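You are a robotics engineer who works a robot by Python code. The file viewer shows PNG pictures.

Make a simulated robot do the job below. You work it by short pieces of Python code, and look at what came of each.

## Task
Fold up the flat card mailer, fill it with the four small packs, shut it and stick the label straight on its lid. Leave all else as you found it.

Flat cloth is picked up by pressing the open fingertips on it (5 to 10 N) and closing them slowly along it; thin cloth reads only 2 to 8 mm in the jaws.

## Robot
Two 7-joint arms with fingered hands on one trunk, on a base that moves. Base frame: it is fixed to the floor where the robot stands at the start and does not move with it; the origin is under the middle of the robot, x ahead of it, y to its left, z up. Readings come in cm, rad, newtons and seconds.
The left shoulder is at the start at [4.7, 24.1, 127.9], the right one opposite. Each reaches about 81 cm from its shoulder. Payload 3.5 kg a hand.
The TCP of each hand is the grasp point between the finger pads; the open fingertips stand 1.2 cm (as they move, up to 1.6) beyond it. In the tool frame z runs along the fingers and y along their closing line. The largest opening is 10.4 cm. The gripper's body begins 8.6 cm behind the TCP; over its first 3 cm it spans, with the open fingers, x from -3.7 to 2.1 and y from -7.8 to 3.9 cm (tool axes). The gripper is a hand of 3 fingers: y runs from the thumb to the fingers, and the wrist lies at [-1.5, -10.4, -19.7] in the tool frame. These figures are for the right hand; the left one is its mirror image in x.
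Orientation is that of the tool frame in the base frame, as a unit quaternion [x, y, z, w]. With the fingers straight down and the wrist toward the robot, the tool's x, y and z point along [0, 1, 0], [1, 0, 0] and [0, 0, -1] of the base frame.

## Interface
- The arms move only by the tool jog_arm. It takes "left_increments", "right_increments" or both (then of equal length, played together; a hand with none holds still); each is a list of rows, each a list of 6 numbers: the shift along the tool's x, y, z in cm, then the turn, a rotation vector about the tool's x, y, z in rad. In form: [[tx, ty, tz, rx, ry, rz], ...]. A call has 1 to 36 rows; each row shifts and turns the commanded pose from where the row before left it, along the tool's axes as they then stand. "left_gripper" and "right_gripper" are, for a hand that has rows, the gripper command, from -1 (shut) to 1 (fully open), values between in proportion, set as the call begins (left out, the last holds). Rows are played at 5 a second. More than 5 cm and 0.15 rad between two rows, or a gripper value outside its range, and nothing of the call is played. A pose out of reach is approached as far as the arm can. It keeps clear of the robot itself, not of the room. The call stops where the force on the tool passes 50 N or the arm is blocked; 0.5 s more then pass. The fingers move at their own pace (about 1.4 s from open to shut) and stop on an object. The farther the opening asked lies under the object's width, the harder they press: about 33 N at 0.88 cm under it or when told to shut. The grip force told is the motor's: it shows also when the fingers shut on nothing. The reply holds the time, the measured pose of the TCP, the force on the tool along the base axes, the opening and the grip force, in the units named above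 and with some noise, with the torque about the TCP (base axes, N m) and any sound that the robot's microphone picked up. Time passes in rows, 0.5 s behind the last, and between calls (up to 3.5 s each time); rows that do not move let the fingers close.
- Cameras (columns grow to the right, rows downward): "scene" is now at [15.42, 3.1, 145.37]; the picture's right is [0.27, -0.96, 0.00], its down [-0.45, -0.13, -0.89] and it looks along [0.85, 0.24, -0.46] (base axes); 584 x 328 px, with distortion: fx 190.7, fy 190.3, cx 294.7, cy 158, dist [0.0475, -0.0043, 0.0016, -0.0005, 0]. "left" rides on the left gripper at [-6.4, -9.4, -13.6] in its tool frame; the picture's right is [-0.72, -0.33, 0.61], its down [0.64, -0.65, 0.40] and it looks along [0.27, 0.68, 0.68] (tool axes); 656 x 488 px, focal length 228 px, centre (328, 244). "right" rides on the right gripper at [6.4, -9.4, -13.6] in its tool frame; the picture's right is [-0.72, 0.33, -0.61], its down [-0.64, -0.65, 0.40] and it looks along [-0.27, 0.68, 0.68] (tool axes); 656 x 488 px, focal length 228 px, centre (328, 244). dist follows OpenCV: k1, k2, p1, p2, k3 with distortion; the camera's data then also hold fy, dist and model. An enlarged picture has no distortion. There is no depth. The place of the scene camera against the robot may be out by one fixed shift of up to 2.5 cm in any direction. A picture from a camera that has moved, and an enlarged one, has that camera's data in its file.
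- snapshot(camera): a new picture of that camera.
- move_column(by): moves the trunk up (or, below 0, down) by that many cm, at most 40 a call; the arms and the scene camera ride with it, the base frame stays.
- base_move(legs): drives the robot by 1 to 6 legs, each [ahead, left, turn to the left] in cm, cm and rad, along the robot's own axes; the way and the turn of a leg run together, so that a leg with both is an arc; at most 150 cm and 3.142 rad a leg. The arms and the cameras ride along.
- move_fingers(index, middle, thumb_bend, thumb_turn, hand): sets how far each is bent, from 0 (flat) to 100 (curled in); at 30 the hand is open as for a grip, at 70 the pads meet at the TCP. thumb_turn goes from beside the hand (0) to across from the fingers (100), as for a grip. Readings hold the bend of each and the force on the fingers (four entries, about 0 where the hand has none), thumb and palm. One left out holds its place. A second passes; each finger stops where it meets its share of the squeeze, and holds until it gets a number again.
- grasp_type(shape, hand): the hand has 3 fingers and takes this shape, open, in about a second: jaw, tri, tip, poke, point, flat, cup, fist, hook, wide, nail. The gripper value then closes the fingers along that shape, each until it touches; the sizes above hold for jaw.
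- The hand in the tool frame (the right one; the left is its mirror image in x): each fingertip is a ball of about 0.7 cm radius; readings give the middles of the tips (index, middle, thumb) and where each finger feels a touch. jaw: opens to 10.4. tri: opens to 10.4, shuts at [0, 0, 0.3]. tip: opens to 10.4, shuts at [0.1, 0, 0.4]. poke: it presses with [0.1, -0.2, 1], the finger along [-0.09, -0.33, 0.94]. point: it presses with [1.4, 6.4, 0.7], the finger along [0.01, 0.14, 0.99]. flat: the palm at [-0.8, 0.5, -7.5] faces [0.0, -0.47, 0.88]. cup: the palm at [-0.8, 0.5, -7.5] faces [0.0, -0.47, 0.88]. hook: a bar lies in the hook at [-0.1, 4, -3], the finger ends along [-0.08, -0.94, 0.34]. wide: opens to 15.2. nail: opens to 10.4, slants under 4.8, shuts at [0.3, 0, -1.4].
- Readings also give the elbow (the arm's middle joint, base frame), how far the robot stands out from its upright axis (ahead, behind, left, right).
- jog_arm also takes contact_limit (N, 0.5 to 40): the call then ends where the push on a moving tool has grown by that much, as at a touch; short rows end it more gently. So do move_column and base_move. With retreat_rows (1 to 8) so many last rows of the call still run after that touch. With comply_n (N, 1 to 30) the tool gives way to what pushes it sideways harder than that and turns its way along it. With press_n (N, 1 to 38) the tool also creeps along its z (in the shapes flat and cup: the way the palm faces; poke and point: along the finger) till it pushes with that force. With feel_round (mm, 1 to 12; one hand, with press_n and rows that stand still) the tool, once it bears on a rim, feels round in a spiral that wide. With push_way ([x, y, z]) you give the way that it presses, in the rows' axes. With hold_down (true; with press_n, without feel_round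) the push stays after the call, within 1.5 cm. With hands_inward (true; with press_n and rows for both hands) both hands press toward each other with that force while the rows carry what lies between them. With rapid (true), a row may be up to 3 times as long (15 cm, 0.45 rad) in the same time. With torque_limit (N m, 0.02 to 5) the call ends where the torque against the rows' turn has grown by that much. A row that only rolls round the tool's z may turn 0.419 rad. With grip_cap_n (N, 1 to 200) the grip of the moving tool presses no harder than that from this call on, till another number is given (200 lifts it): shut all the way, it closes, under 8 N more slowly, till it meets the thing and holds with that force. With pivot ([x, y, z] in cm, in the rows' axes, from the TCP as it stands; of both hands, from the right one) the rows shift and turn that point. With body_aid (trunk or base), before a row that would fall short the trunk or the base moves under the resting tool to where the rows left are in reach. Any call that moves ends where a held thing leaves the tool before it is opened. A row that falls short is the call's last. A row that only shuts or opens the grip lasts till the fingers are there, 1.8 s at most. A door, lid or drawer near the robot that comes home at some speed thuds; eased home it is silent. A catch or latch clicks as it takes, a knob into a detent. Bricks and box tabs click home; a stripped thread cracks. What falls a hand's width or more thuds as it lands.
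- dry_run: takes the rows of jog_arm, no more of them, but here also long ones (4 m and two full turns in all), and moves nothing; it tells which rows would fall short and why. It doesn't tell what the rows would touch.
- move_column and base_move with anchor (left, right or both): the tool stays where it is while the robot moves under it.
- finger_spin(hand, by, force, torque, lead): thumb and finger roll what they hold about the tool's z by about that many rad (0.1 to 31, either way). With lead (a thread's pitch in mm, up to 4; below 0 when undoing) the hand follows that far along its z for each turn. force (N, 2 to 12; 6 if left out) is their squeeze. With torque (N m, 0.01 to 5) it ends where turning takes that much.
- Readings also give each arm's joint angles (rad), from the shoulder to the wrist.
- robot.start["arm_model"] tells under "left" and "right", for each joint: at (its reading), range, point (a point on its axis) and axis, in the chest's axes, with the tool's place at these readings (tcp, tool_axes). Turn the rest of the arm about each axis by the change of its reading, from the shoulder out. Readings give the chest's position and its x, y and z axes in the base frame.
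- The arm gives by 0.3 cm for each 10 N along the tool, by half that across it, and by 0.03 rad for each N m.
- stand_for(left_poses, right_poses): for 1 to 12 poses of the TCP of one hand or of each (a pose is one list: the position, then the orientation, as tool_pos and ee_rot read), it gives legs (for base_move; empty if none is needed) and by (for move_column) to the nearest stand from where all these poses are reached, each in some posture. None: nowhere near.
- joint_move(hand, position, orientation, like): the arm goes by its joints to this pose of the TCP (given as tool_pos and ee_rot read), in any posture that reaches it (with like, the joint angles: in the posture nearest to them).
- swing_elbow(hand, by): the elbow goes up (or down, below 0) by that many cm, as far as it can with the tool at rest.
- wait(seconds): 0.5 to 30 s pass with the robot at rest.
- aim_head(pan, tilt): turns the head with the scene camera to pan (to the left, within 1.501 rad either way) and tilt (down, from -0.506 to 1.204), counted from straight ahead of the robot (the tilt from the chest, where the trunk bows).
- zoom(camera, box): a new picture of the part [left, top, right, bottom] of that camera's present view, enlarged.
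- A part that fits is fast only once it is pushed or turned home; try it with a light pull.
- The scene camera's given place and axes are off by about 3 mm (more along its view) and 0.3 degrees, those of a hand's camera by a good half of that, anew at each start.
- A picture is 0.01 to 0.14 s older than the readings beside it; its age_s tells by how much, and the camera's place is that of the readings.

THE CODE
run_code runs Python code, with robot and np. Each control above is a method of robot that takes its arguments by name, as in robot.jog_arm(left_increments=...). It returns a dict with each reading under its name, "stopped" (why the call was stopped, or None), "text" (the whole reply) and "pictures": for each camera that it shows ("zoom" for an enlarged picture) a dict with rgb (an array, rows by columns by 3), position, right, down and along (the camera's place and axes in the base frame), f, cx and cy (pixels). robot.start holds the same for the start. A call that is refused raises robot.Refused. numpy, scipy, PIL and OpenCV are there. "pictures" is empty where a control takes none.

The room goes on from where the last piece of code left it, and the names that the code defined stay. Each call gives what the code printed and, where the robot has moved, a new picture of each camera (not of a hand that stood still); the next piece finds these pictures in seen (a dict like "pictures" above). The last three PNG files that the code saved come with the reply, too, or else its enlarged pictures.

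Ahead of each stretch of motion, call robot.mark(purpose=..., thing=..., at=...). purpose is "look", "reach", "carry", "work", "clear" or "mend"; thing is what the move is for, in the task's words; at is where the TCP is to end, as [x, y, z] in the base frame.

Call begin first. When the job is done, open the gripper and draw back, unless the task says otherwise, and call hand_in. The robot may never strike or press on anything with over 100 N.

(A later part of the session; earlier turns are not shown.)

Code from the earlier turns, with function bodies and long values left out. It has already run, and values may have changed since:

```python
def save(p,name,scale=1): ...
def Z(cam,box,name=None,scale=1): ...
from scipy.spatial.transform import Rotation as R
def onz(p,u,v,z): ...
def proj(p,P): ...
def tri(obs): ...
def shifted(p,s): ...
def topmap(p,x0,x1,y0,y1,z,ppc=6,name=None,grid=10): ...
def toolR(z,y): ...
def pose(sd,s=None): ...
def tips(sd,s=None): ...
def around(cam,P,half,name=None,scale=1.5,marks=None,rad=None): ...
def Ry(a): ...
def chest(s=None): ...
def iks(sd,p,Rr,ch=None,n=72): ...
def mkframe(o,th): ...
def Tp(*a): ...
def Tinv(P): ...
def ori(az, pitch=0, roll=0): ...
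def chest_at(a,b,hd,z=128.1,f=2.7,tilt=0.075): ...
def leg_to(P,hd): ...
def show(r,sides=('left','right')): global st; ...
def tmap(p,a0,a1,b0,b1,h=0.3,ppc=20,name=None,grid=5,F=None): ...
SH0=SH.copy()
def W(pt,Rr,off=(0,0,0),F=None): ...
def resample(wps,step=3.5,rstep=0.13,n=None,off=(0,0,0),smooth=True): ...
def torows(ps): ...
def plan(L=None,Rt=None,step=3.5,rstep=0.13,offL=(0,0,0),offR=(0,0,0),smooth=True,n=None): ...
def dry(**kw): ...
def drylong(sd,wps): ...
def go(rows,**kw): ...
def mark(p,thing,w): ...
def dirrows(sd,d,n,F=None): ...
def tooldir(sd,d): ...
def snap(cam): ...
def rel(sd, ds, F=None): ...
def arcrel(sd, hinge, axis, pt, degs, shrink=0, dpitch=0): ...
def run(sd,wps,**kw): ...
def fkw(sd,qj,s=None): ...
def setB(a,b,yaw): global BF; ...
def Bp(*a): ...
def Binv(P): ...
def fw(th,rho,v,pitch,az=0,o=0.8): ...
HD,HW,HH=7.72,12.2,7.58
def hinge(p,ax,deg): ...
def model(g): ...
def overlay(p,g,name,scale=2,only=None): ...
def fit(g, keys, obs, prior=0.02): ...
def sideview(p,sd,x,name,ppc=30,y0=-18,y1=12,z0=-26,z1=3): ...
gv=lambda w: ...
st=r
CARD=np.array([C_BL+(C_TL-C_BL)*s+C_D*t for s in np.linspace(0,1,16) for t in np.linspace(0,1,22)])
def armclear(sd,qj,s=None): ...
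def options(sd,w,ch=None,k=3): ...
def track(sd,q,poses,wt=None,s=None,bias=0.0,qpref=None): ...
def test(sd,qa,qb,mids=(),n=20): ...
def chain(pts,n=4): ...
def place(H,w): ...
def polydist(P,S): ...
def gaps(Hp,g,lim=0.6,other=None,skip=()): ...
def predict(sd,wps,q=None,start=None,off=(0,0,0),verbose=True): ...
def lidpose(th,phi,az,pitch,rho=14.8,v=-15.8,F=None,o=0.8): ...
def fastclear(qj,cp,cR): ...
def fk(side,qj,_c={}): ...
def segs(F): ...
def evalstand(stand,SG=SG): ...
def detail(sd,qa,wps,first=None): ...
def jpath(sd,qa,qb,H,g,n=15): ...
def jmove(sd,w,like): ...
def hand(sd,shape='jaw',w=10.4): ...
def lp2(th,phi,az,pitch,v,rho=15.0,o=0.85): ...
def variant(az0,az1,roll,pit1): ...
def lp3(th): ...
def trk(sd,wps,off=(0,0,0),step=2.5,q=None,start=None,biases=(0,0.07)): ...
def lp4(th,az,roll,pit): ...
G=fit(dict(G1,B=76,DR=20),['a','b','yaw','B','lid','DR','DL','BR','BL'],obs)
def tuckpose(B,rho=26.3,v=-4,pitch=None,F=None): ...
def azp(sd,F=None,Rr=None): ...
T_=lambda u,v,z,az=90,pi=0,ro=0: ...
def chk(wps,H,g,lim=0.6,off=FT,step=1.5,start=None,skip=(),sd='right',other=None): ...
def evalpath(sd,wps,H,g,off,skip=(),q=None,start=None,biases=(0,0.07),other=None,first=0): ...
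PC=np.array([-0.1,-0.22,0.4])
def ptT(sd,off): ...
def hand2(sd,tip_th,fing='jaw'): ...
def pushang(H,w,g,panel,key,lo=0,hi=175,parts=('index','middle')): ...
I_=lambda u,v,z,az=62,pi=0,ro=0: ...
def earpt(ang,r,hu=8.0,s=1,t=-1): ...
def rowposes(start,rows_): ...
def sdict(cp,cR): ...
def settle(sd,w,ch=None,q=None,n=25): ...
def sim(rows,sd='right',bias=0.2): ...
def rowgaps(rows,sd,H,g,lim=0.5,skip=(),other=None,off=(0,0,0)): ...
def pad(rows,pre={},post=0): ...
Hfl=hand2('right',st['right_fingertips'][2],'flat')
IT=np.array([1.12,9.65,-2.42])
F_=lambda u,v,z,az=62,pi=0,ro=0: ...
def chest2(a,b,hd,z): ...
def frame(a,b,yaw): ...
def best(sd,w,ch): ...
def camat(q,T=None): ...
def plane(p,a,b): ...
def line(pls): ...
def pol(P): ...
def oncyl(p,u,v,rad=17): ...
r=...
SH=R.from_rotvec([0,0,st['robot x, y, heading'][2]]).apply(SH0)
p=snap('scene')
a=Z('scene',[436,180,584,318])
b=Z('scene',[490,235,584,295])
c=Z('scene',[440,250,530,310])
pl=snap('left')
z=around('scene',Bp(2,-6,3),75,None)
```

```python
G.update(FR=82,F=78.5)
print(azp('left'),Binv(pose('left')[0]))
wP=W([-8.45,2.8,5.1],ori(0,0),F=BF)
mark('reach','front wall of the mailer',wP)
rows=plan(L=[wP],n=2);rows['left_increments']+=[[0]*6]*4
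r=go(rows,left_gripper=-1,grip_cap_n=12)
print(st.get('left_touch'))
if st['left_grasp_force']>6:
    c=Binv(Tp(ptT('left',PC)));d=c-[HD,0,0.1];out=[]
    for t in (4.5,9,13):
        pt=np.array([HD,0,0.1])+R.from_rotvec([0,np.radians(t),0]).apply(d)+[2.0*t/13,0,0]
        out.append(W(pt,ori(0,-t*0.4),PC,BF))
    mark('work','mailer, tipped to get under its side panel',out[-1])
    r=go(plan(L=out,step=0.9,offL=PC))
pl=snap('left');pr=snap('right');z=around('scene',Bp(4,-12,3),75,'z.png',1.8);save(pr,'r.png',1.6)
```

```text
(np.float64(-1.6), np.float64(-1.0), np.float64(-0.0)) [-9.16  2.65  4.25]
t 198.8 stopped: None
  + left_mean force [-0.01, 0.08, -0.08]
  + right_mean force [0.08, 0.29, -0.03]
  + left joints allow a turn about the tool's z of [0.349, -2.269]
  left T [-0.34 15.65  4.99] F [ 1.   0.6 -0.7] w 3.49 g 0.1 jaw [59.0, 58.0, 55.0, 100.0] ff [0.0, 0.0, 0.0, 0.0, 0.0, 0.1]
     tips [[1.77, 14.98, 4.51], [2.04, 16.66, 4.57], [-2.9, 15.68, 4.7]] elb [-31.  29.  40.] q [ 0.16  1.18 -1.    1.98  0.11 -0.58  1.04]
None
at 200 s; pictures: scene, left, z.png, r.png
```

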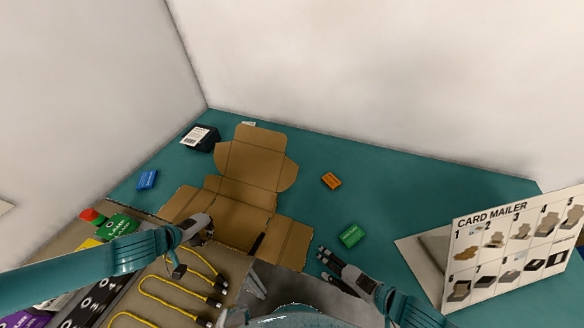

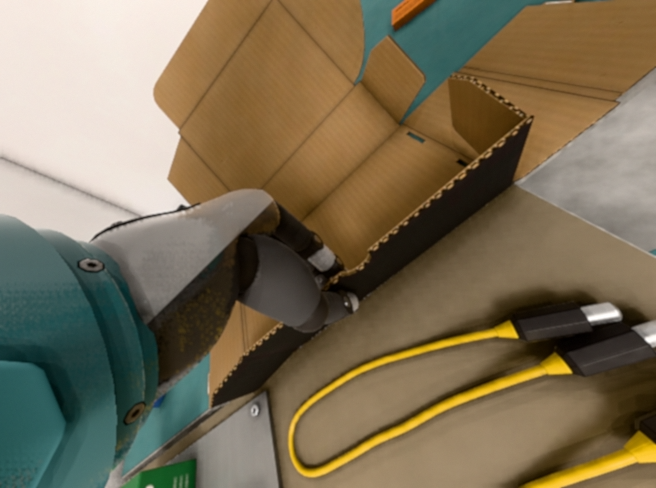

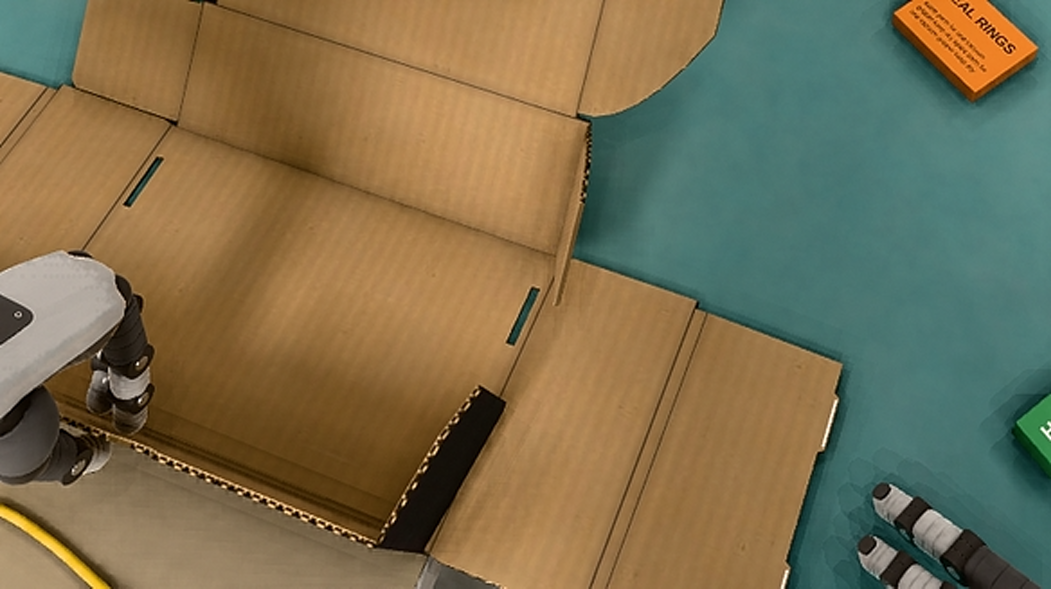

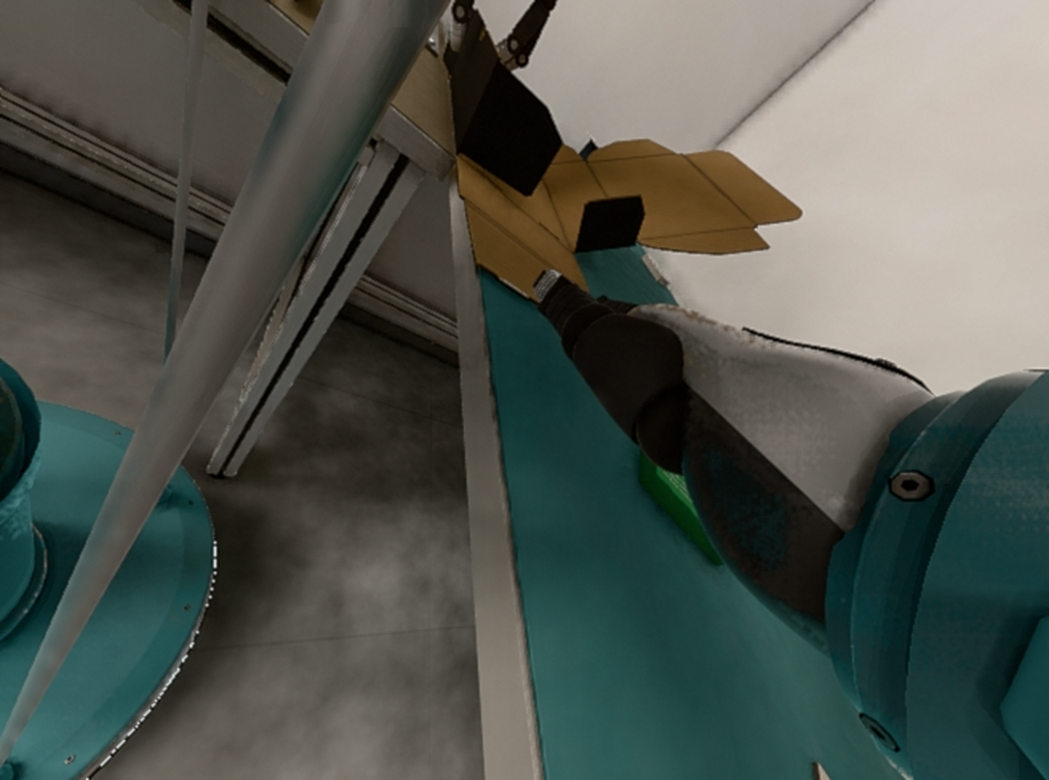

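```python
r=go({'left_increments':[[0]*6]})
if st['left_grasp_force']>6:
    c=Binv(Tp(ptT('left',PC)));d=c-[HD,0,0.1];out=[];print(c)
    for t in (4.5,9,13):
        pt=np.array([HD,0,0.1])+R.from_rotvec([0,np.radians(t),0]).apply(d)+[2.5*t/13,0,0]
        out.append(W(pt,ori(0,-t*0.4),PC,BF))
    mark('work','mailer, tipped to get under its side panel',out[-1])
    r=go(plan(L=out,step=0.9,offL=PC))
pl=snap('left');pr=snap('right');z=around('scene',Bp(4,-12,3),75,'z.png',1.8);save(pr,'r.png',1.6);save(pl,'l.png',1.6)
```

```text
t 200.6 stopped: None
  + left_mean force [-0.15, 0.07, 0.11]
  + left_touch [[-0.59, -0.12, 0.49], [1.1, -0.18, 0.38], [0.0, -0.55, 0.13]]
  + right_mean force [0.15, -0.08, 0.0]
  + left joints allow a turn about the tool's z of [0.349, -2.269]
  left T [-0.32 15.67  5.  ] F [-0.3 -0.9  0.2] w 0.18 g 12.1 jaw [70.0, 71.0, 66.0, 100.0] ff [8.0, 1.4, 0.1, 0.0, 8.9, 0.1]
     tips [[-0.02, 15.04, 4.59], [0.2, 16.69, 4.67], [-1.41, 15.72, 4.81]] elb [-31.  29.  40.] q [ 0.16  1.18 -1.    1.98  0.11 -0.58  1.04]
[-8.69  2.8   4.6 ]
t 202.2 stopped: None
  + left_touch [[-0.59, -0.28, 0.41], [1.11, -0.15, 0.3], [0.0, -0.4, 0.09]]
  + left joints allow a turn about the tool's z of [3.491, -1.571]
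  left T [ 3.63 15.24  8.42] F [-0.5 -0.4 -0.1] w 0.02 g 11.9 jaw [70.0, 71.0, 67.0, 100.0] ff [6.9, 2.4, 0.0, 0.0, 9.1, 0.0]
     tips [[3.79, 14.6, 8.04], [4.0, 16.23, 8.17], [2.53, 15.3, 8.33]] elb [-27.  30.  40.] q [ 0.41  1.14 -1.06  2.    0.48 -0.77  0.79]
at 202 s; pictures: scene, left, z.png, r.png, l.png
```

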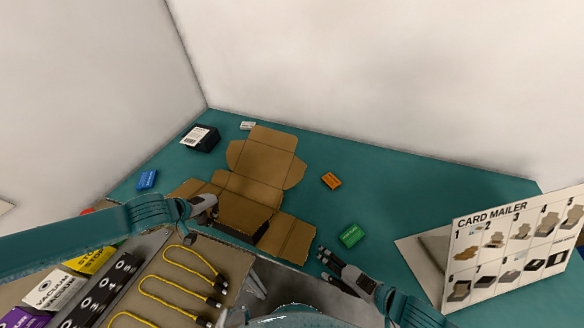

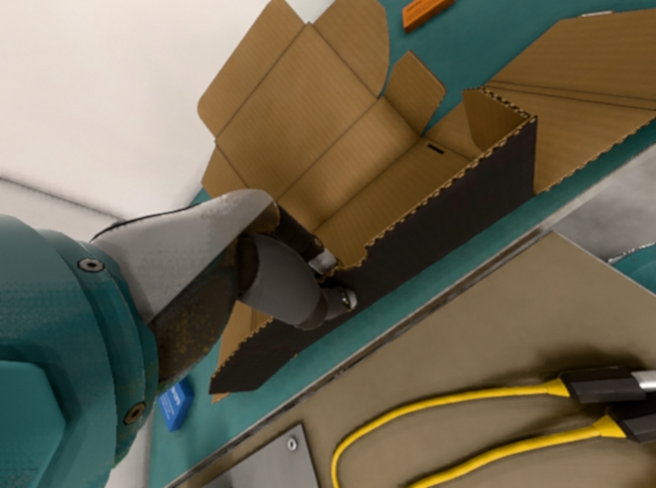

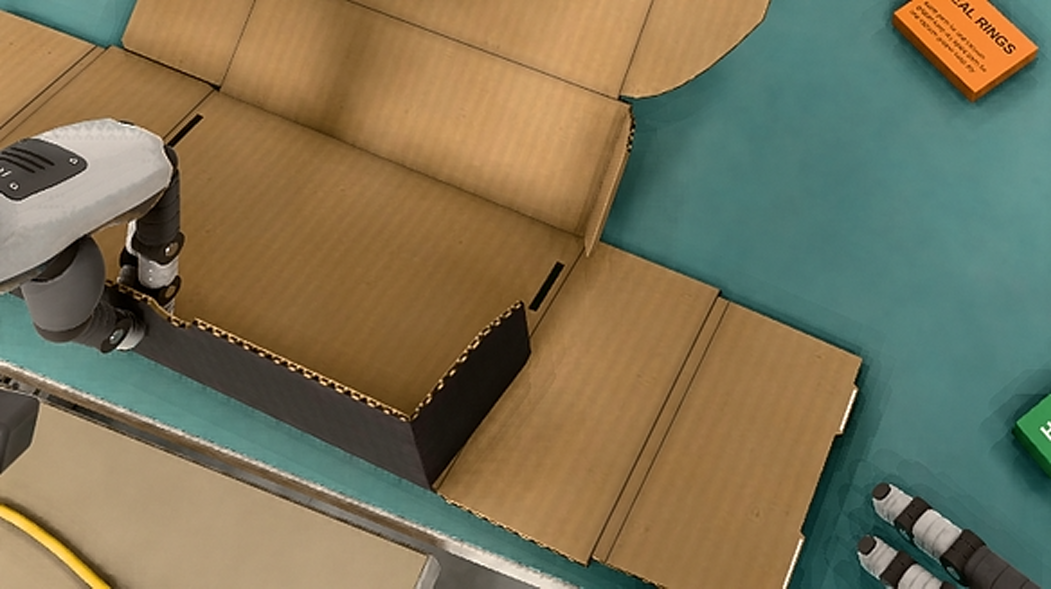

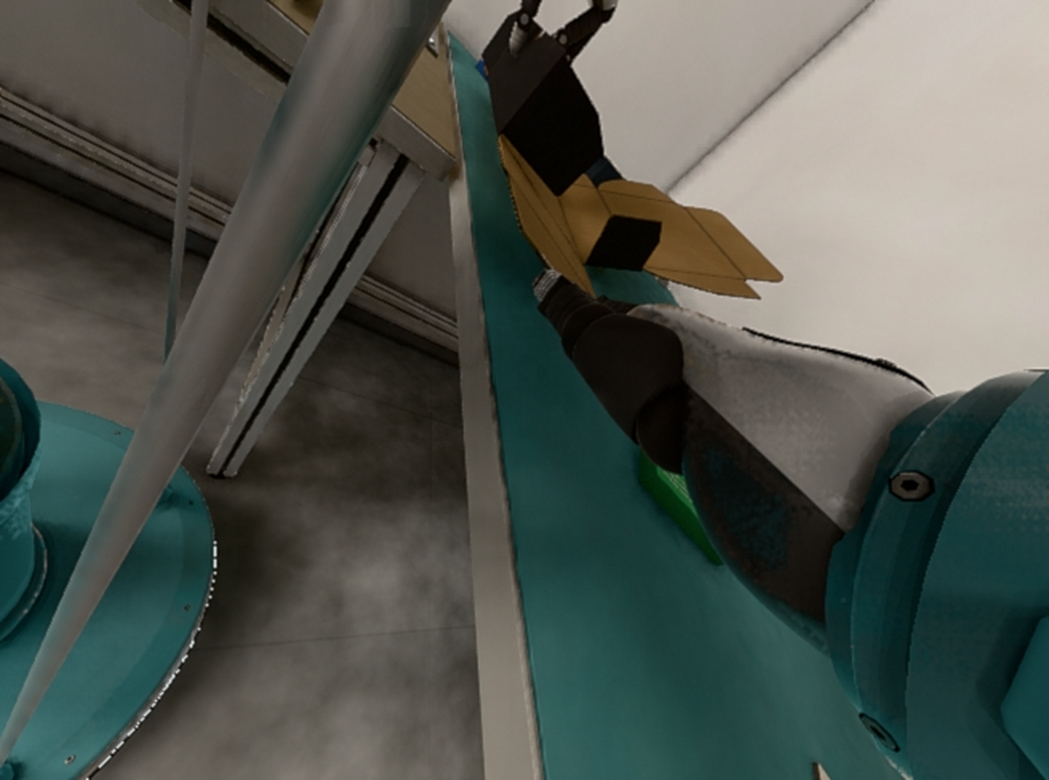

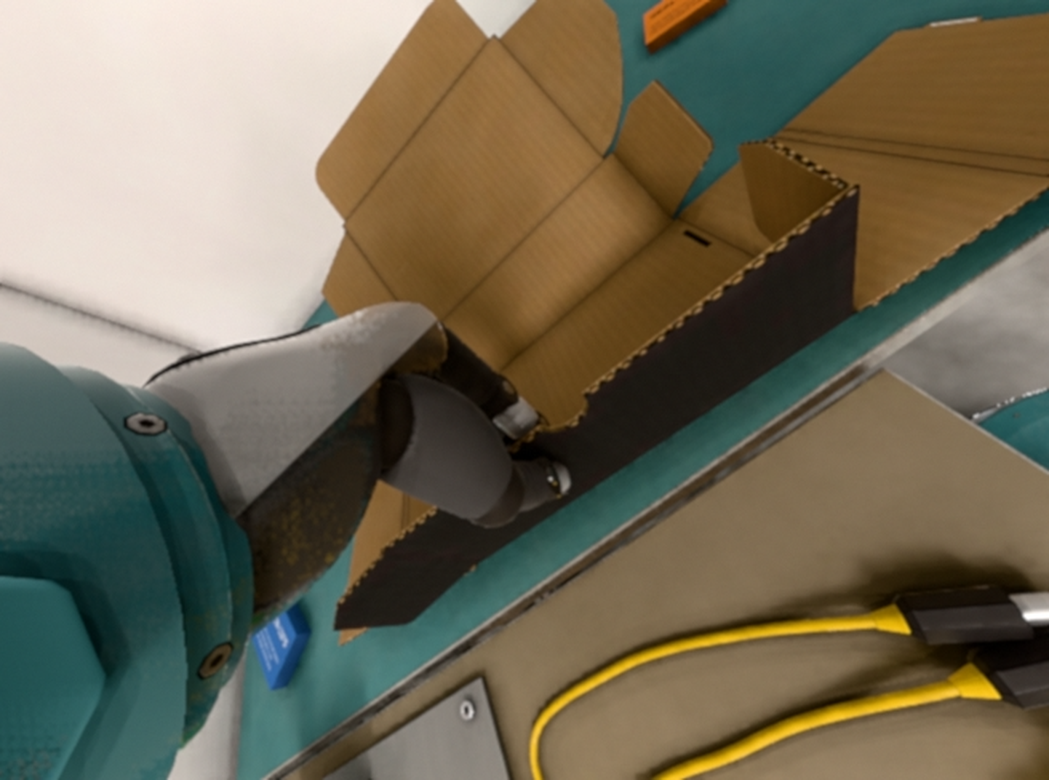

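```python
obs=[(z,1.8,'IR',2,861,358),(z,1.8,'OR',2,720,288),(z,1.8,'OR',1,587,566),(z,1.8,'base',0,434,489),(z,1.8,'base',2,218,90),(z,1.8,'lid',0,622,97),(z,1.8,'F',1,411,419),
(pl,1.6,'base',1,680,218),(pl,1.6,'base',0,857,311),(pl,1.6,'IR',2,894,31),(pl,1.6,'lid',1,496,37),(pl,1.6,'lid',2,344,224),(pl,1.6,'F',1,857,186),(pr,1.6,'base',0,498,135),(pr,1.6,'IR',1,521,228),(pr,1.6,'lid',1,745,277)]
g2=fit({**G,'a':10.5,'tp':12,'h':1.6},['a','b','yaw','h','tp','tr','B','lid','F'],obs)
overlay(z,g2,'o.png',1.8);overlay(pr,g2,'r.png',1.6)
print(model(g2)['IR'].round(2))
GT=g2
```

```text
{'a': 10.42, 'b': 12.02, 'yaw': -5.44, 'h': 1.76, 'tp': 12.72, 'tr': -0.51, 'B': 53.21, 'lid': -12.91, 'F': 80.71} err [0.21 0.21 0.11 0.19 0.13 0.36 0.29 0.34 0.11 0.19 0.42 0.86 0.22 0.22 0.17 0.94]
[[  1.33  -7.71   3.69]
 [  0.89 -15.05   3.7 ]
 [ 14.78 -16.37   0.55]
 [ 15.7   -9.07   0.43]]
at 202 s; pictures: o.png, r.png
```

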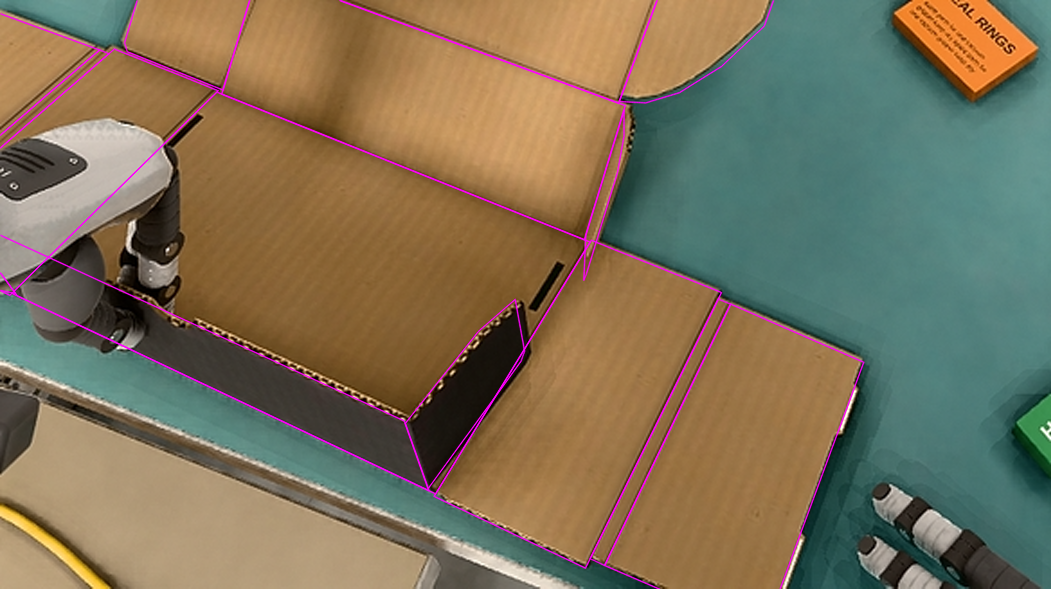

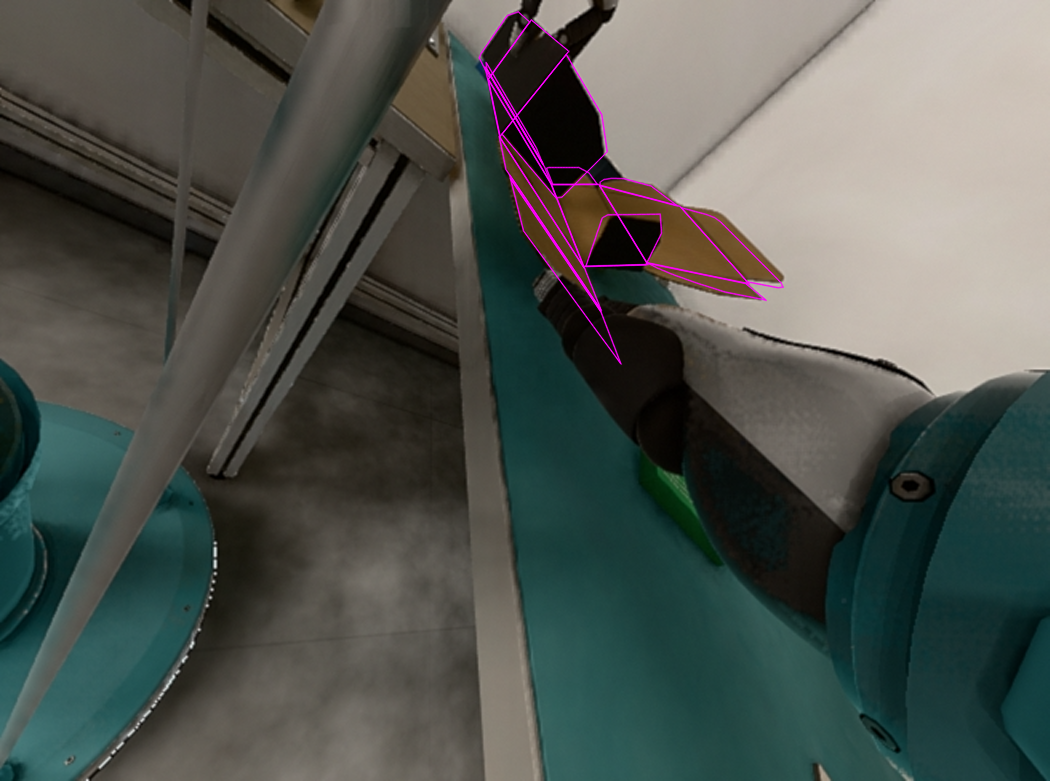

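```python
G.update(a=10.25,b=12.03,yaw=-5.4,B=52,lid=-10,F=79,h=0,tp=0,tr=0);setB(G['a'],G['b'],G['yaw'])
print(CARD.min(0),CARD.max(0),len(CARD))
def camrad(rows,sd='right'):
    C=Tinv([*st['robot x, y, heading'][:2],0]);o=[]
    for p,Rr in rowposes(pose(sd),rows[sd+'_increments']):
        T=Tinv(p+Rr.apply([6.9 if sd=='right' else -6.9,-10.2,-14.4]));o.append((np.hypot(*(T[:2]-C[:2])),T[2]))
    o=np.array(o);print('cam radius min %.1f, z min %.1f'%(o[:,0].min(),o[:,1].min()))
print(Binv(tips('right')),azp('right'))
ws=[F_(-2.6,-30.3,1.55,78,16),F_(-3.0,-27.8,1.25,83,18),F_(-3.0,-25.0,1.25,84,18)]
rr=plan(Rt=ws,step=1.3,offR=IT);sim(rr);camrad(rr);rowgaps(rr,'right',Hfl,GT,0.4,off=IT)
```

```text
[  1.94 -85.56   0.  ] [ 37.69 -43.27  26.49] 352
[[ -2.05 -31.23   3.1 ]
 [  0.33 -31.22   2.6 ]
 [ -6.39 -34.23   4.29]] (np.float64(67.2), np.float64(12.3), np.float64(-0.2))
right rows 7 card 8.8 margin 0.78 end [ 0.33  0.65 -1.39  1.5   0.24  0.    0.25] [ -3. -58.  30.]
cam radius min 21.4, z min 6.5
   3 [ -2.9 -28.4   1.3] [('middle', 'table', 0.3), ('middle', 'IR', 0.2)]
   4 [ -3.  -27.3   1.2] [('middle', 'table', 0.3), ('middle', 'IR', -0.2)]
   5 [ -3.1 -26.2   1.2] [('index', 'IR', 0.1), ('middle', 'table', 0.3), ('middle', 'IR', -0.5)]
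   6 [ -3.  -25.    1.2] [('index', 'IR', -0.3), ('middle', 'table', 0.3), ('middle', 'IR', -0.8)]
at 202 s; pictures: none, as the robot has not moved
```

```python
ws=[F_(-2.2,-30.3,1.5,75,16),F_(-2.3,-27.8,1.2,79,19),F_(-2.3,-25.2,1.25,80,19)]
rr=plan(Rt=ws,step=1.3,offR=IT);c=sim(rr);camrad(rr);rowgaps(rr,'right',Hfl,GT,0.4,off=IT)
mark('reach','right side panel of the mailer',ws[-1])
if c>8:
    r=go(rr)
print(Binv(tips('right')),armclear('right',np.array(st['right_joint angles'])))
pl=snap('left');pr=snap('right');z=around('scene',Bp(0,-16,3),75,'z.png',1.8)
```

```text
right rows 7 card 9.7 margin 0.78 end [ 0.22  0.63 -1.25  1.5   0.21 -0.01  0.22] [ -5. -58.  29.]
cam radius min 21.0, z min 6.1
   3 [ -2.3 -28.6   1.2] [('middle', 'table', 0.3), ('middle', 'IR', 0.3)]
   4 [ -2.3 -27.5   1.2] [('middle', 'table', 0.3), ('middle', 'IR', -0.1)]
   5 [ -2.3 -26.4   1.2] [('index', 'IR', 0.2), ('middle', 'table', 0.3), ('middle', 'IR', -0.5)]
   6 [ -2.3 -25.2   1.2] [('index', 'IR', -0.2), ('middle', 'table', 0.4), ('middle', 'IR', -0.9)]
t 204.1 stopped: None
  + left_touch [[-0.58, -0.32, 0.4], [1.23, -0.15, 0.26], [0.0, -0.53, 0.17]]
  + right joints allow a turn about the tool's z of [0.873, -4.538]
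  right T [  4.5  -21.29  -4.2 ] F [-0.3 -0.3 -0.6] w 0.01 g 0.0 flat [0.0, 0.0, 71.0, 0.0] ff [0.0, 0.3, 0.0, 0.1, 0.0, 0.0]
     tips [[5.6, -12.92, 1.32], [8.09, -12.45, 1.1], [1.64, -16.55, 2.01]] elb [ -6. -58.  28.] q [ 0.21  0.64 -1.24  1.51  0.14 -0.02  0.28]
[[ -2.28 -25.28   1.32]
 [  0.15 -24.57   1.1 ]
 [ -5.88 -29.27   2.01]] (10.3, array([ -0., -43.,  16.]))
at 204 s; pictures: scene, right, z.png
```

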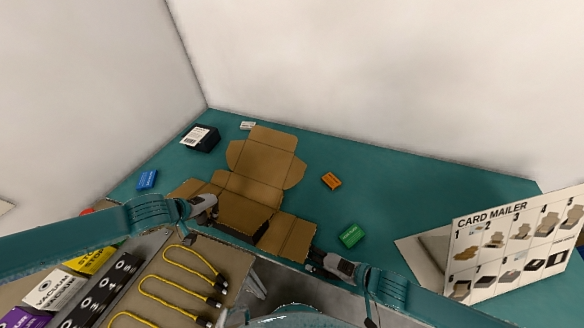

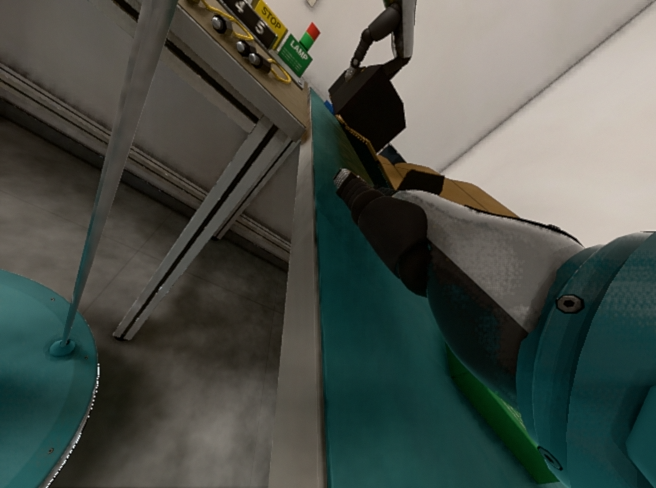

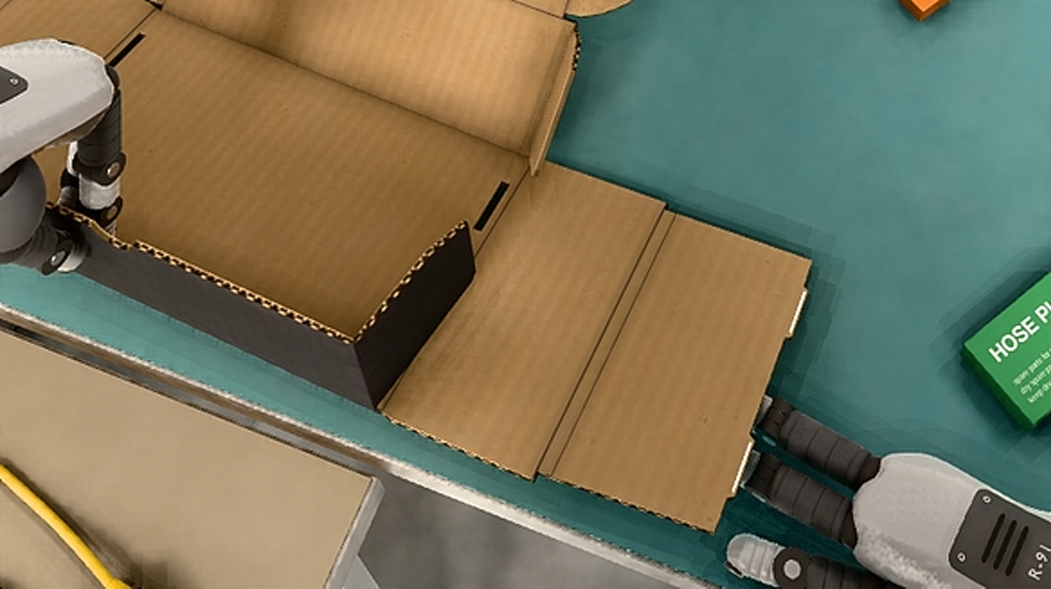

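```python
c=Binv(Tp(ptT('left',PC)));d=c-[HD,0,0.1];print(c,azp('left'));az0=azp('left')[0]
out=[W(np.array([HD,0,0.1])+R.from_rotvec([0,np.radians(-t),0]).apply(d),ori(az0,-5.2*(1-t/12.5)),PC,BF) for t in (4,8,12.5)]
print(Binv(out[-1][0]))
wH=W([-7.1,2.6,1.8],ori(1,0),F=BF)
mark('work','base of the mailer, held down',wH)
r=go(plan(L=out,step=1.0,offL=PC))
rows=plan(L=[W([-8.0,2.7,4.2],ori(az0,0),F=BF),wH],n=5);rows=pad(rows,pre={'left':4})
r=go(rows,left_gripper=gv(7.1),grip_cap_n=200)
r=go({'left_increments':[[0]*6]*6},press_n=20,hold_down=True)
print(Binv(tips('left')),Binv(pose('left')[0]),Binv(tips('right')),st['right_finger forces'])
pl=snap('left');pr=snap('right');z=around('scene',Bp(0,-12,3),75,None)
overlay(z,{**G,'OR':11},'o.png',1.8);overlay(pl,{**G,'OR':11},'l.png',1.6)
```

```text
[-7.18  2.45  8.05] (np.float64(3.2), np.float64(-5.3), np.float64(-0.0))
[-8.34  2.56  5.04]
t 205.4 stopped: None
  + left_touch [[-0.63, -0.23, 0.51], [1.14, -0.23, 0.29], [-0.03, -0.57, 0.23]]
  + right_touch [None, [-1.03, 8.6, -5.21], None]
  + left joints allow a turn about the tool's z of [0.349, -2.443]
  left T [ 2.15 15.32  5.14] F [-1.  -0.5  0.2] w 0.07 g 12.4 jaw [71.0, 71.0, 67.0, 100.0] ff [7.3, 2.4, 0.0, 0.0, 9.7, 0.1]
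     tips [[2.35, 14.68, 4.78], [2.48, 16.28, 4.97], [1.03, 15.36, 4.89]] elb [-30.  29.  39.] q [ 0.24  1.12 -1.01  1.94  0.2  -0.61  0.95]
t 209.1 stopped: None
  + right_touch [[1.27, 7.69, -5.3], None, None]
  + left joints allow a turn about the tool's z of [0.349, -4.014]
  left T [ 3.49 15.42  1.82] F [-0.9  0.6 -0.1] w 7.08 g 0.1 jaw [43.0, 43.0, 43.0, 99.0] ff [0.0, 0.2, 0.0, 0.0, 0.0, 0.1]
     tips [[7.69, 14.45, 1.44], [7.87, 16.2, 1.4], [-0.92, 15.8, 1.59]] elb [-28.  28.  38.] q [ 0.29  1.03 -1.07  1.77  0.26 -0.51  0.84]
t 210.8 stopped: None
  + left_mean force [-2.96, 1.41, 14.93]
  + left_still pressing with 20
  + left_touch [[-1.02, 4.61, 1.17], [1.04, 4.02, 1.13], None]
  + right_mean force [-0.2, -0.38, -0.55]
  + right_touch [None, [-1.02, 8.67, -5.22], None]
  + left joints allow a turn about the tool's z of [0.349, -3.84]
  left T [ 3.83 15.31  1.24] F [-4.5 -0.3 18.5] w 7.02 g 0.0 jaw [42.0, 45.0, 43.0, 99.0] ff [1.5, 17.1, 0.1, 0.0, 0.3, 0.1]
     tips [[7.99, 14.3, 0.96], [7.87, 16.1, 1.04], [-0.57, 15.7, 0.88]] elb [-28.  28.  37.] q [ 0.26  1.01 -1.04  1.74  0.2  -0.48  0.86]
[[ -2.46   2.05   0.96]
 [ -2.76   3.83   1.04]
 [-11.12   2.63   0.88]] [-6.7   2.66  1.24] [[ -2.54 -25.54   0.75]
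 [ -0.13 -24.68   0.97]
 [ -6.04 -29.27   2.02]] [0.1, 0.6, 0.0, 0.0, 0.0, 0.1]
at 211 s; pictures: scene, left, o.png, l.png
```

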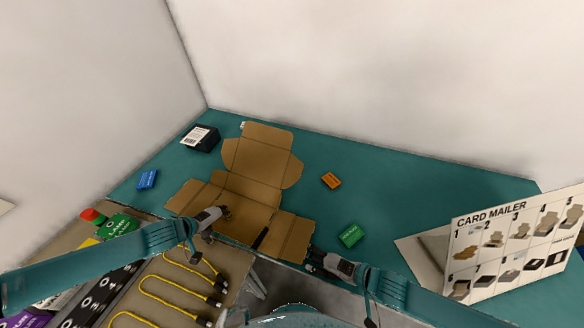

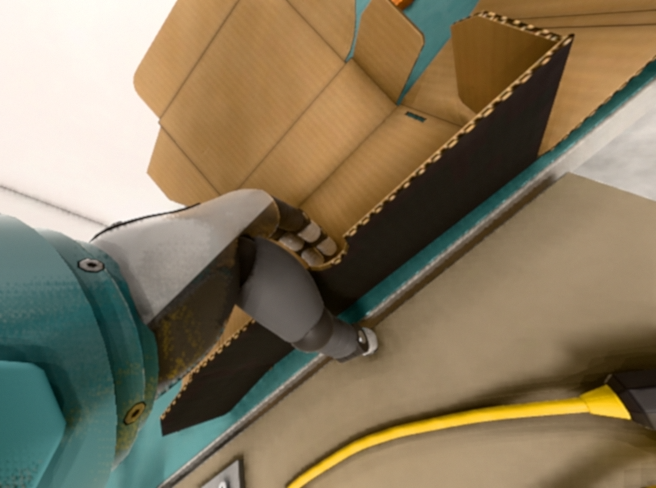

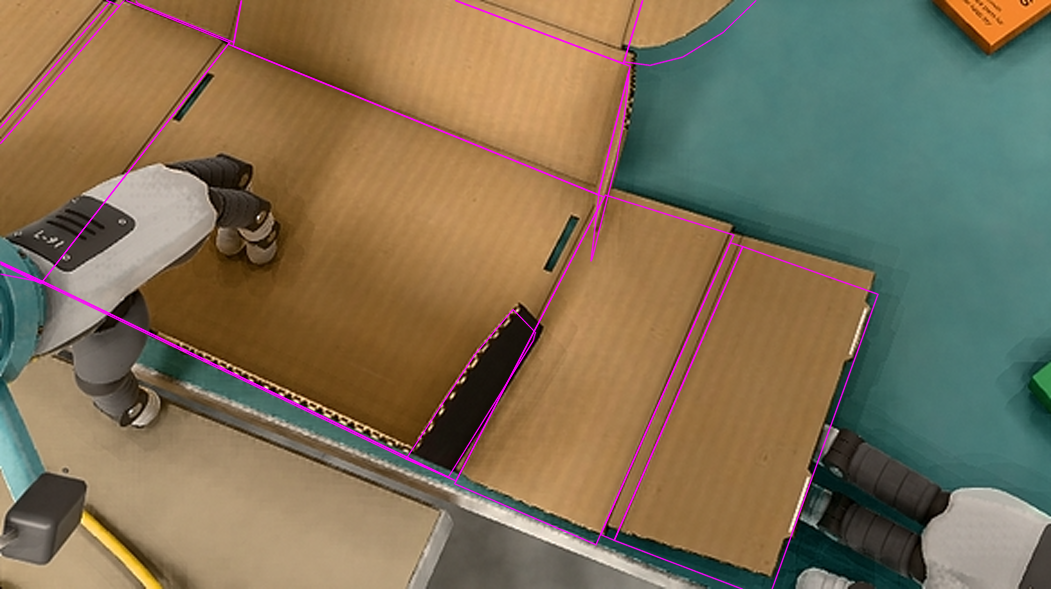

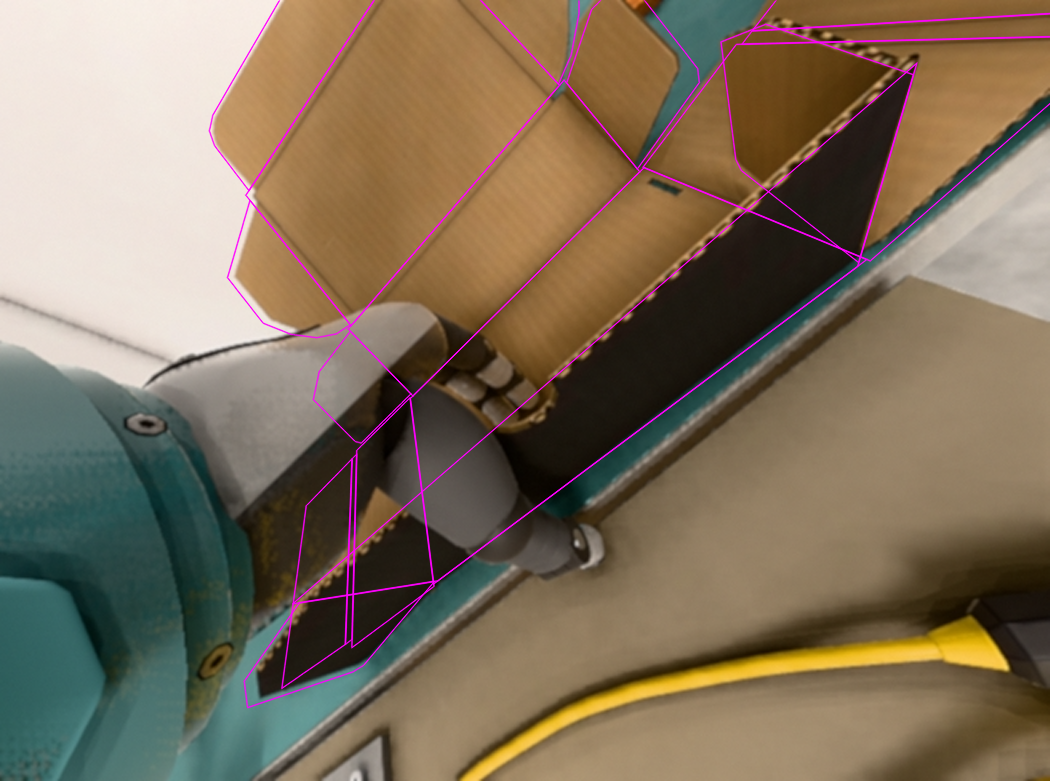

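```python
obs=[(z,1.8,'IR',2,875,272),(z,1.8,'IR',1,771,575),(z,1.8,'OR',2,734,227),(z,1.8,'OR',1,603,536),(z,1.8,'base',2,230,42),(z,1.8,'lid',0,625,47),(z,1.8,'F',1,411,452),(z,1.8,'FR',3,520,305),
(pl,1.6,'base',1,638,168),(pl,1.6,'base',0,862,250),(pl,1.6,'F',1,916,57),(pl,1.6,'lid',0,553,97),(pl,1.6,'lid',2,254,196),(pl,1.6,'BR',3,678,68)]
obs=obs[:-1]+[(pl,1.6,'BR',1,678,72)]
g2=fit({**G,'OR':11},['a','b','yaw','B','lid','F','FR','OR','BR'],obs)
G.update(g2);setB(G['a'],G['b'],G['yaw'])
print(Binv(pose('left')[0]),azp('left'))
HLj=hand('left','jaw',7.05);MTL=np.array([1.1,4.2,0.4])
def wallang(H,w,g,key='F'):
    S=place(H,w)['thumb']
    for a in np.arange(110,60,-0.5):
        if (polydist(model({**g,key:a})[key],S[:,:3])-S[:,3]-0.08).min()<0: return a+0.5
cM=Binv(Tp(ptT('left',MTL)));az0,pi0,_=azp('left')
for dp in (0,-5,-10,-15,-20,-25,-30):
    w=W(cM,ori(az0,pi0+dp),MTL,BF);print(dp,wallang(HLj,w,G),Binv(w[0]).round(1))
```

```text
{'a': 10.54, 'b': 12.0, 'yaw': -4.74, 'B': 44.98, 'lid': -2.74, 'F': 77.57, 'FR': 80.1, 'OR': 13.72, 'BR': 71.18} err [0.18 0.14 0.27 0.26 0.12 0.37 0.07 0.02 0.09 0.14 0.1  0.25 0.33 0.02]
[-6.96  2.74  1.24] (np.float64(-0.2), np.float64(1.4), np.float64(-0.1))
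0 78.0 [-7.   2.7  1.2]
-5 80.0 [-6.9  2.7  1.6]
-10 81.5 [-6.8  2.7  2. ]
-15 83.5 [-6.7  2.7  2.3]
-20 86.0 [-6.6  2.7  2.7]
-25 88.0 [-6.4  2.7  3. ]
-30 89.5 [-6.3  2.7  3.3]
at 211 s; pictures: none, as the robot has not moved
```

```python
for wd in (5.2,4.8,4.4):
    H_=hand('left','jaw',wd);du=(7.05-wd)/2*0.99
    w=(pose('left')[0]+BF[1].apply([du,0,0]),pose('left')[1]);S=place(H_,w)['thumb']
    print(wd,round(du,2),wallang(H_,w,G),Binv(Tp(S[-1,:3])).round(2))
mark('work','front wall of the mailer',pose('left')[0]+BF[1].apply([1.15,0,0]))
rows={'left_increments':dirrows('left',[1.15,0,0],3,BF)+[[0]*6]*4}
r=go(rows,left_gripper=gv(4.8),press_n=20,hold_down=True)
print(Binv(tips('left')),Binv(pose('left')[0]))
pl=snap('left');z=around('scene',Bp(0,-12,3),75,None)
overlay(z,{**G,'F':89},'o.png',1.8);overlay(pl,{**G,'F':89},'l.png',1.6)
```

```text
5.2 0.92 87.0 [-9.42  2.75  0.91]
4.8 1.11 88.5 [-9.02  2.75  0.91]
4.4 1.31 90.5 [-8.62  2.75  0.91]
t 212.7 stopped: None
  + left_mean force [0.65, 0.18, 20.11]
  + left_still pressing with 20
  + left_touch [[-0.99, 3.34, 1.17], [1.1, 2.22, 1.15], [-0.04, -2.71, 0.33]]
  + right_mean force [-0.27, 0.1, -0.69]
  + right_touch [None, [-0.91, 8.49, -4.86], None]
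  + left joints allow a turn about the tool's z of [0.349, -3.665]
  left T [ 5.22 15.25  1.3 ] F [ 1.9  0.8 18.5] w 4.56 g 4.1 jaw [51.0, 57.0, 52.0, 100.0] ff [15.1, 3.3, 0.1, 0.0, 6.1, 0.1]
     tips [[8.27, 14.41, 1.01], [7.68, 16.2, 1.07], [1.93, 15.49, 0.91]] elb [-27.  27.  36.] q [ 0.31  0.99 -1.06  1.71  0.25 -0.48  0.83]
[[-2.47  2.21  1.01]
 [-3.19  3.95  1.07]
 [-8.87  2.77  0.91]] [-5.57  2.8   1.3 ]
at 213 s; pictures: scene, left, o.png, l.png
```

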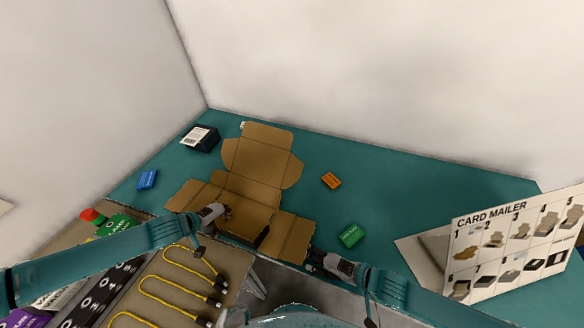

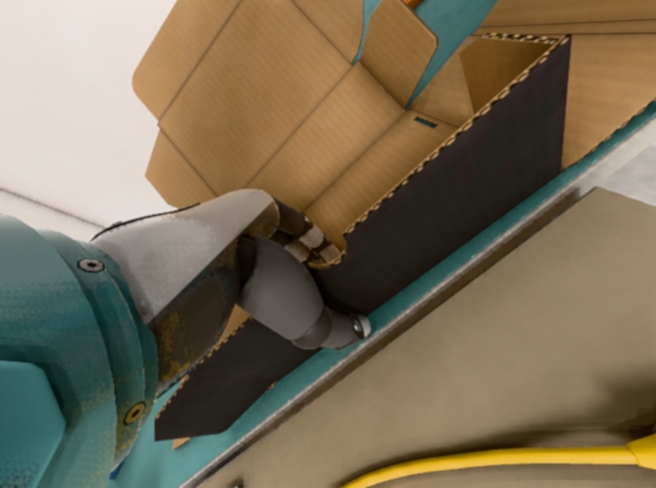

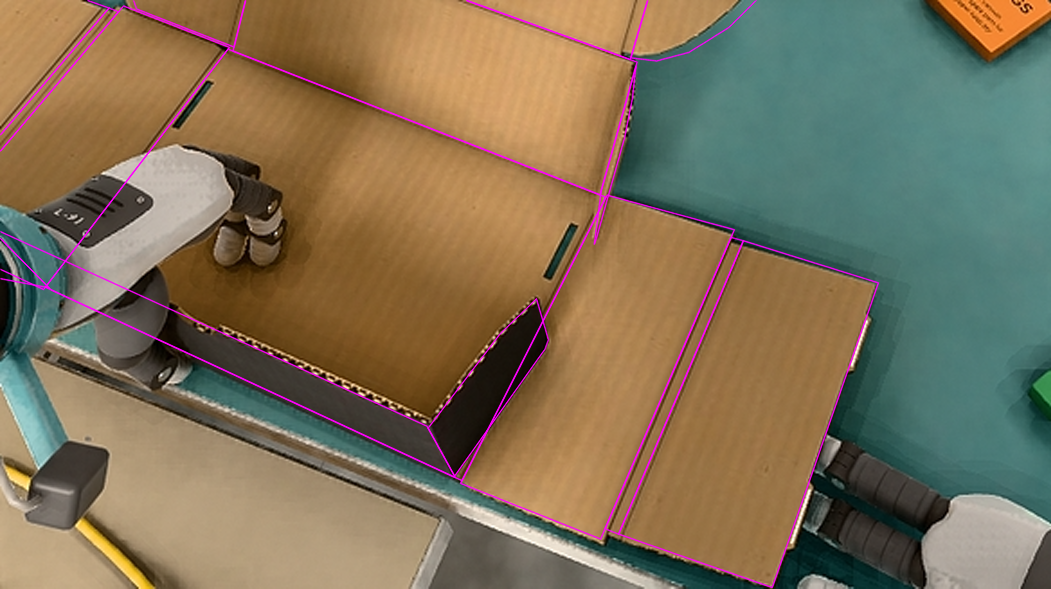

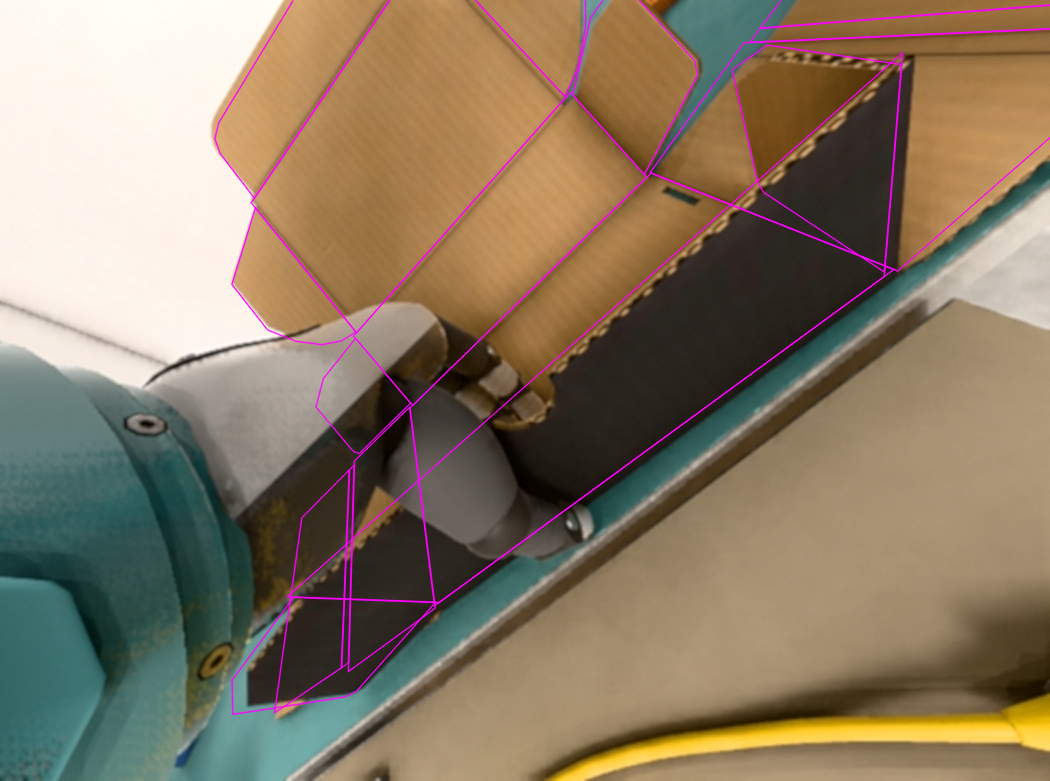

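```python
obs=[(z,1.8,'IR',2,875,283),(z,1.8,'IR',1,771,585),(z,1.8,'OR',2,735,232),(z,1.8,'OR',1,604,543),(z,1.8,'base',2,229,47),(z,1.8,'lid',0,623,53),(z,1.8,'F',1,429,422),(z,1.8,'FR',3,537,297),(z,1.8,'base',0,459,479),
(pl,1.6,'base',1,648,174),(pl,1.6,'base',0,899,270),(pl,1.6,'F',1,913,56),(pl,1.6,'lid',0,566,100),(pl,1.6,'lid',2,255,200),(pl,1.6,'BR',1,700,74)]
g2=fit({**G,'F':89},['a','b','yaw','B','lid','F','FR','OR','BR'],obs)
G.update(g2);setB(G['a'],G['b'],G['yaw'])
MT=np.array([-1.09,10.59,-1.89])
M_=lambda u,v,z,az=80,pi=0,ro=0:W([u,v,z],ori(az,pi,ro),MT,BF)
print(Binv(tips('right')),azp('right'))
def opt(O,rho=13.2,t=-1): a=np.radians(O);return (t*(HW+rho*np.cos(a)+0.8*np.sin(a)),0.12+rho*np.sin(a)-0.8*np.cos(a))
def ipt(e,rad=5.7,t=-1,hv=12.1): a=np.radians(e);return (t*(hv-rad*np.cos(a)+0.8*np.sin(a)),7.72+rad*np.sin(a)+0.8*np.cos(a))
wo=[M_(u,*opt(O),az,pi) for O,u,az,pi in ((16,0,79,19),(30,0.4,78,18),(45,0.9,77,16),(60,1.4,76,14),(75,1.8,76,12),(88,2,76,10))]
wi=[M_(2,*ipt(e),az,pi) for e,az,pi in ((75,77,8),(60,78,6),(45,79,4),(32,80,2))]
rows=plan(Rt=wo+wi,step=1.6,offR=MT);sim(rows);camrad(rows)
HL=place(hand('left','jaw',4.6),pose('left'))
for O,w in zip((16,30,45,60,75,88),wo): print(O,gaps(place(Hfl,w),{**G,'OR':O},0.5,HL))
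for e,w in zip((75,60,45,32),wi): print(e,gaps(place(Hfl,w),{**G,'OR':91,'SR':89-e},0.5,HL))
```

```text
{'a': 10.59, 'b': 12.03, 'yaw': -4.82, 'B': 45.16, 'lid': -4.15, 'F': 88.8, 'FR': 79.66, 'OR': 12.86, 'BR': 69.43} err [0.16 0.12 0.12 0.26 0.08 0.46 0.18 0.06 0.08 0.14 0.2  0.24 0.18 0.29 0.04]
[[ -3.07 -25.44   0.8 ]
 [ -0.54 -24.48   1.16]
 [ -6.62 -29.14   2.02]] (np.float64(79.2), np.float64(18.7), np.float64(-0.2))
right rows 17 card 10.0 margin 0.56 end [ 0.47  0.19 -1.08  1.68  0.44 -1.03  0.05] [ -0. -44.  27.]
cam radius min 20.3, z min 7.5
16 [('index', 'IR', -0.1), ('middle', 'IR', -0.4)]
30 [('index', 'IR', 0.1), ('middle', 'IR', -0.0)]
45 [('index', 'IR', 0.2), ('middle', 'IR', 0.0)]
60 [('index', 'IR', 0.3), ('middle', 'IR', 0.0)]
75 [('index', 'IR', 0.4), ('middle', 'IR', 0.0)]
88 [('index', 'IR', 0.5), ('middle', 'IR', 0.0)]
75 [('middle', 'IR', 0.1)]
60 [('middle', 'IR', 0.0)]
45 [('middle', 'IR', 0.0)]
32 [('middle', 'IR', 0.0)]
at 213 s; pictures: none, as the robot has not moved
```

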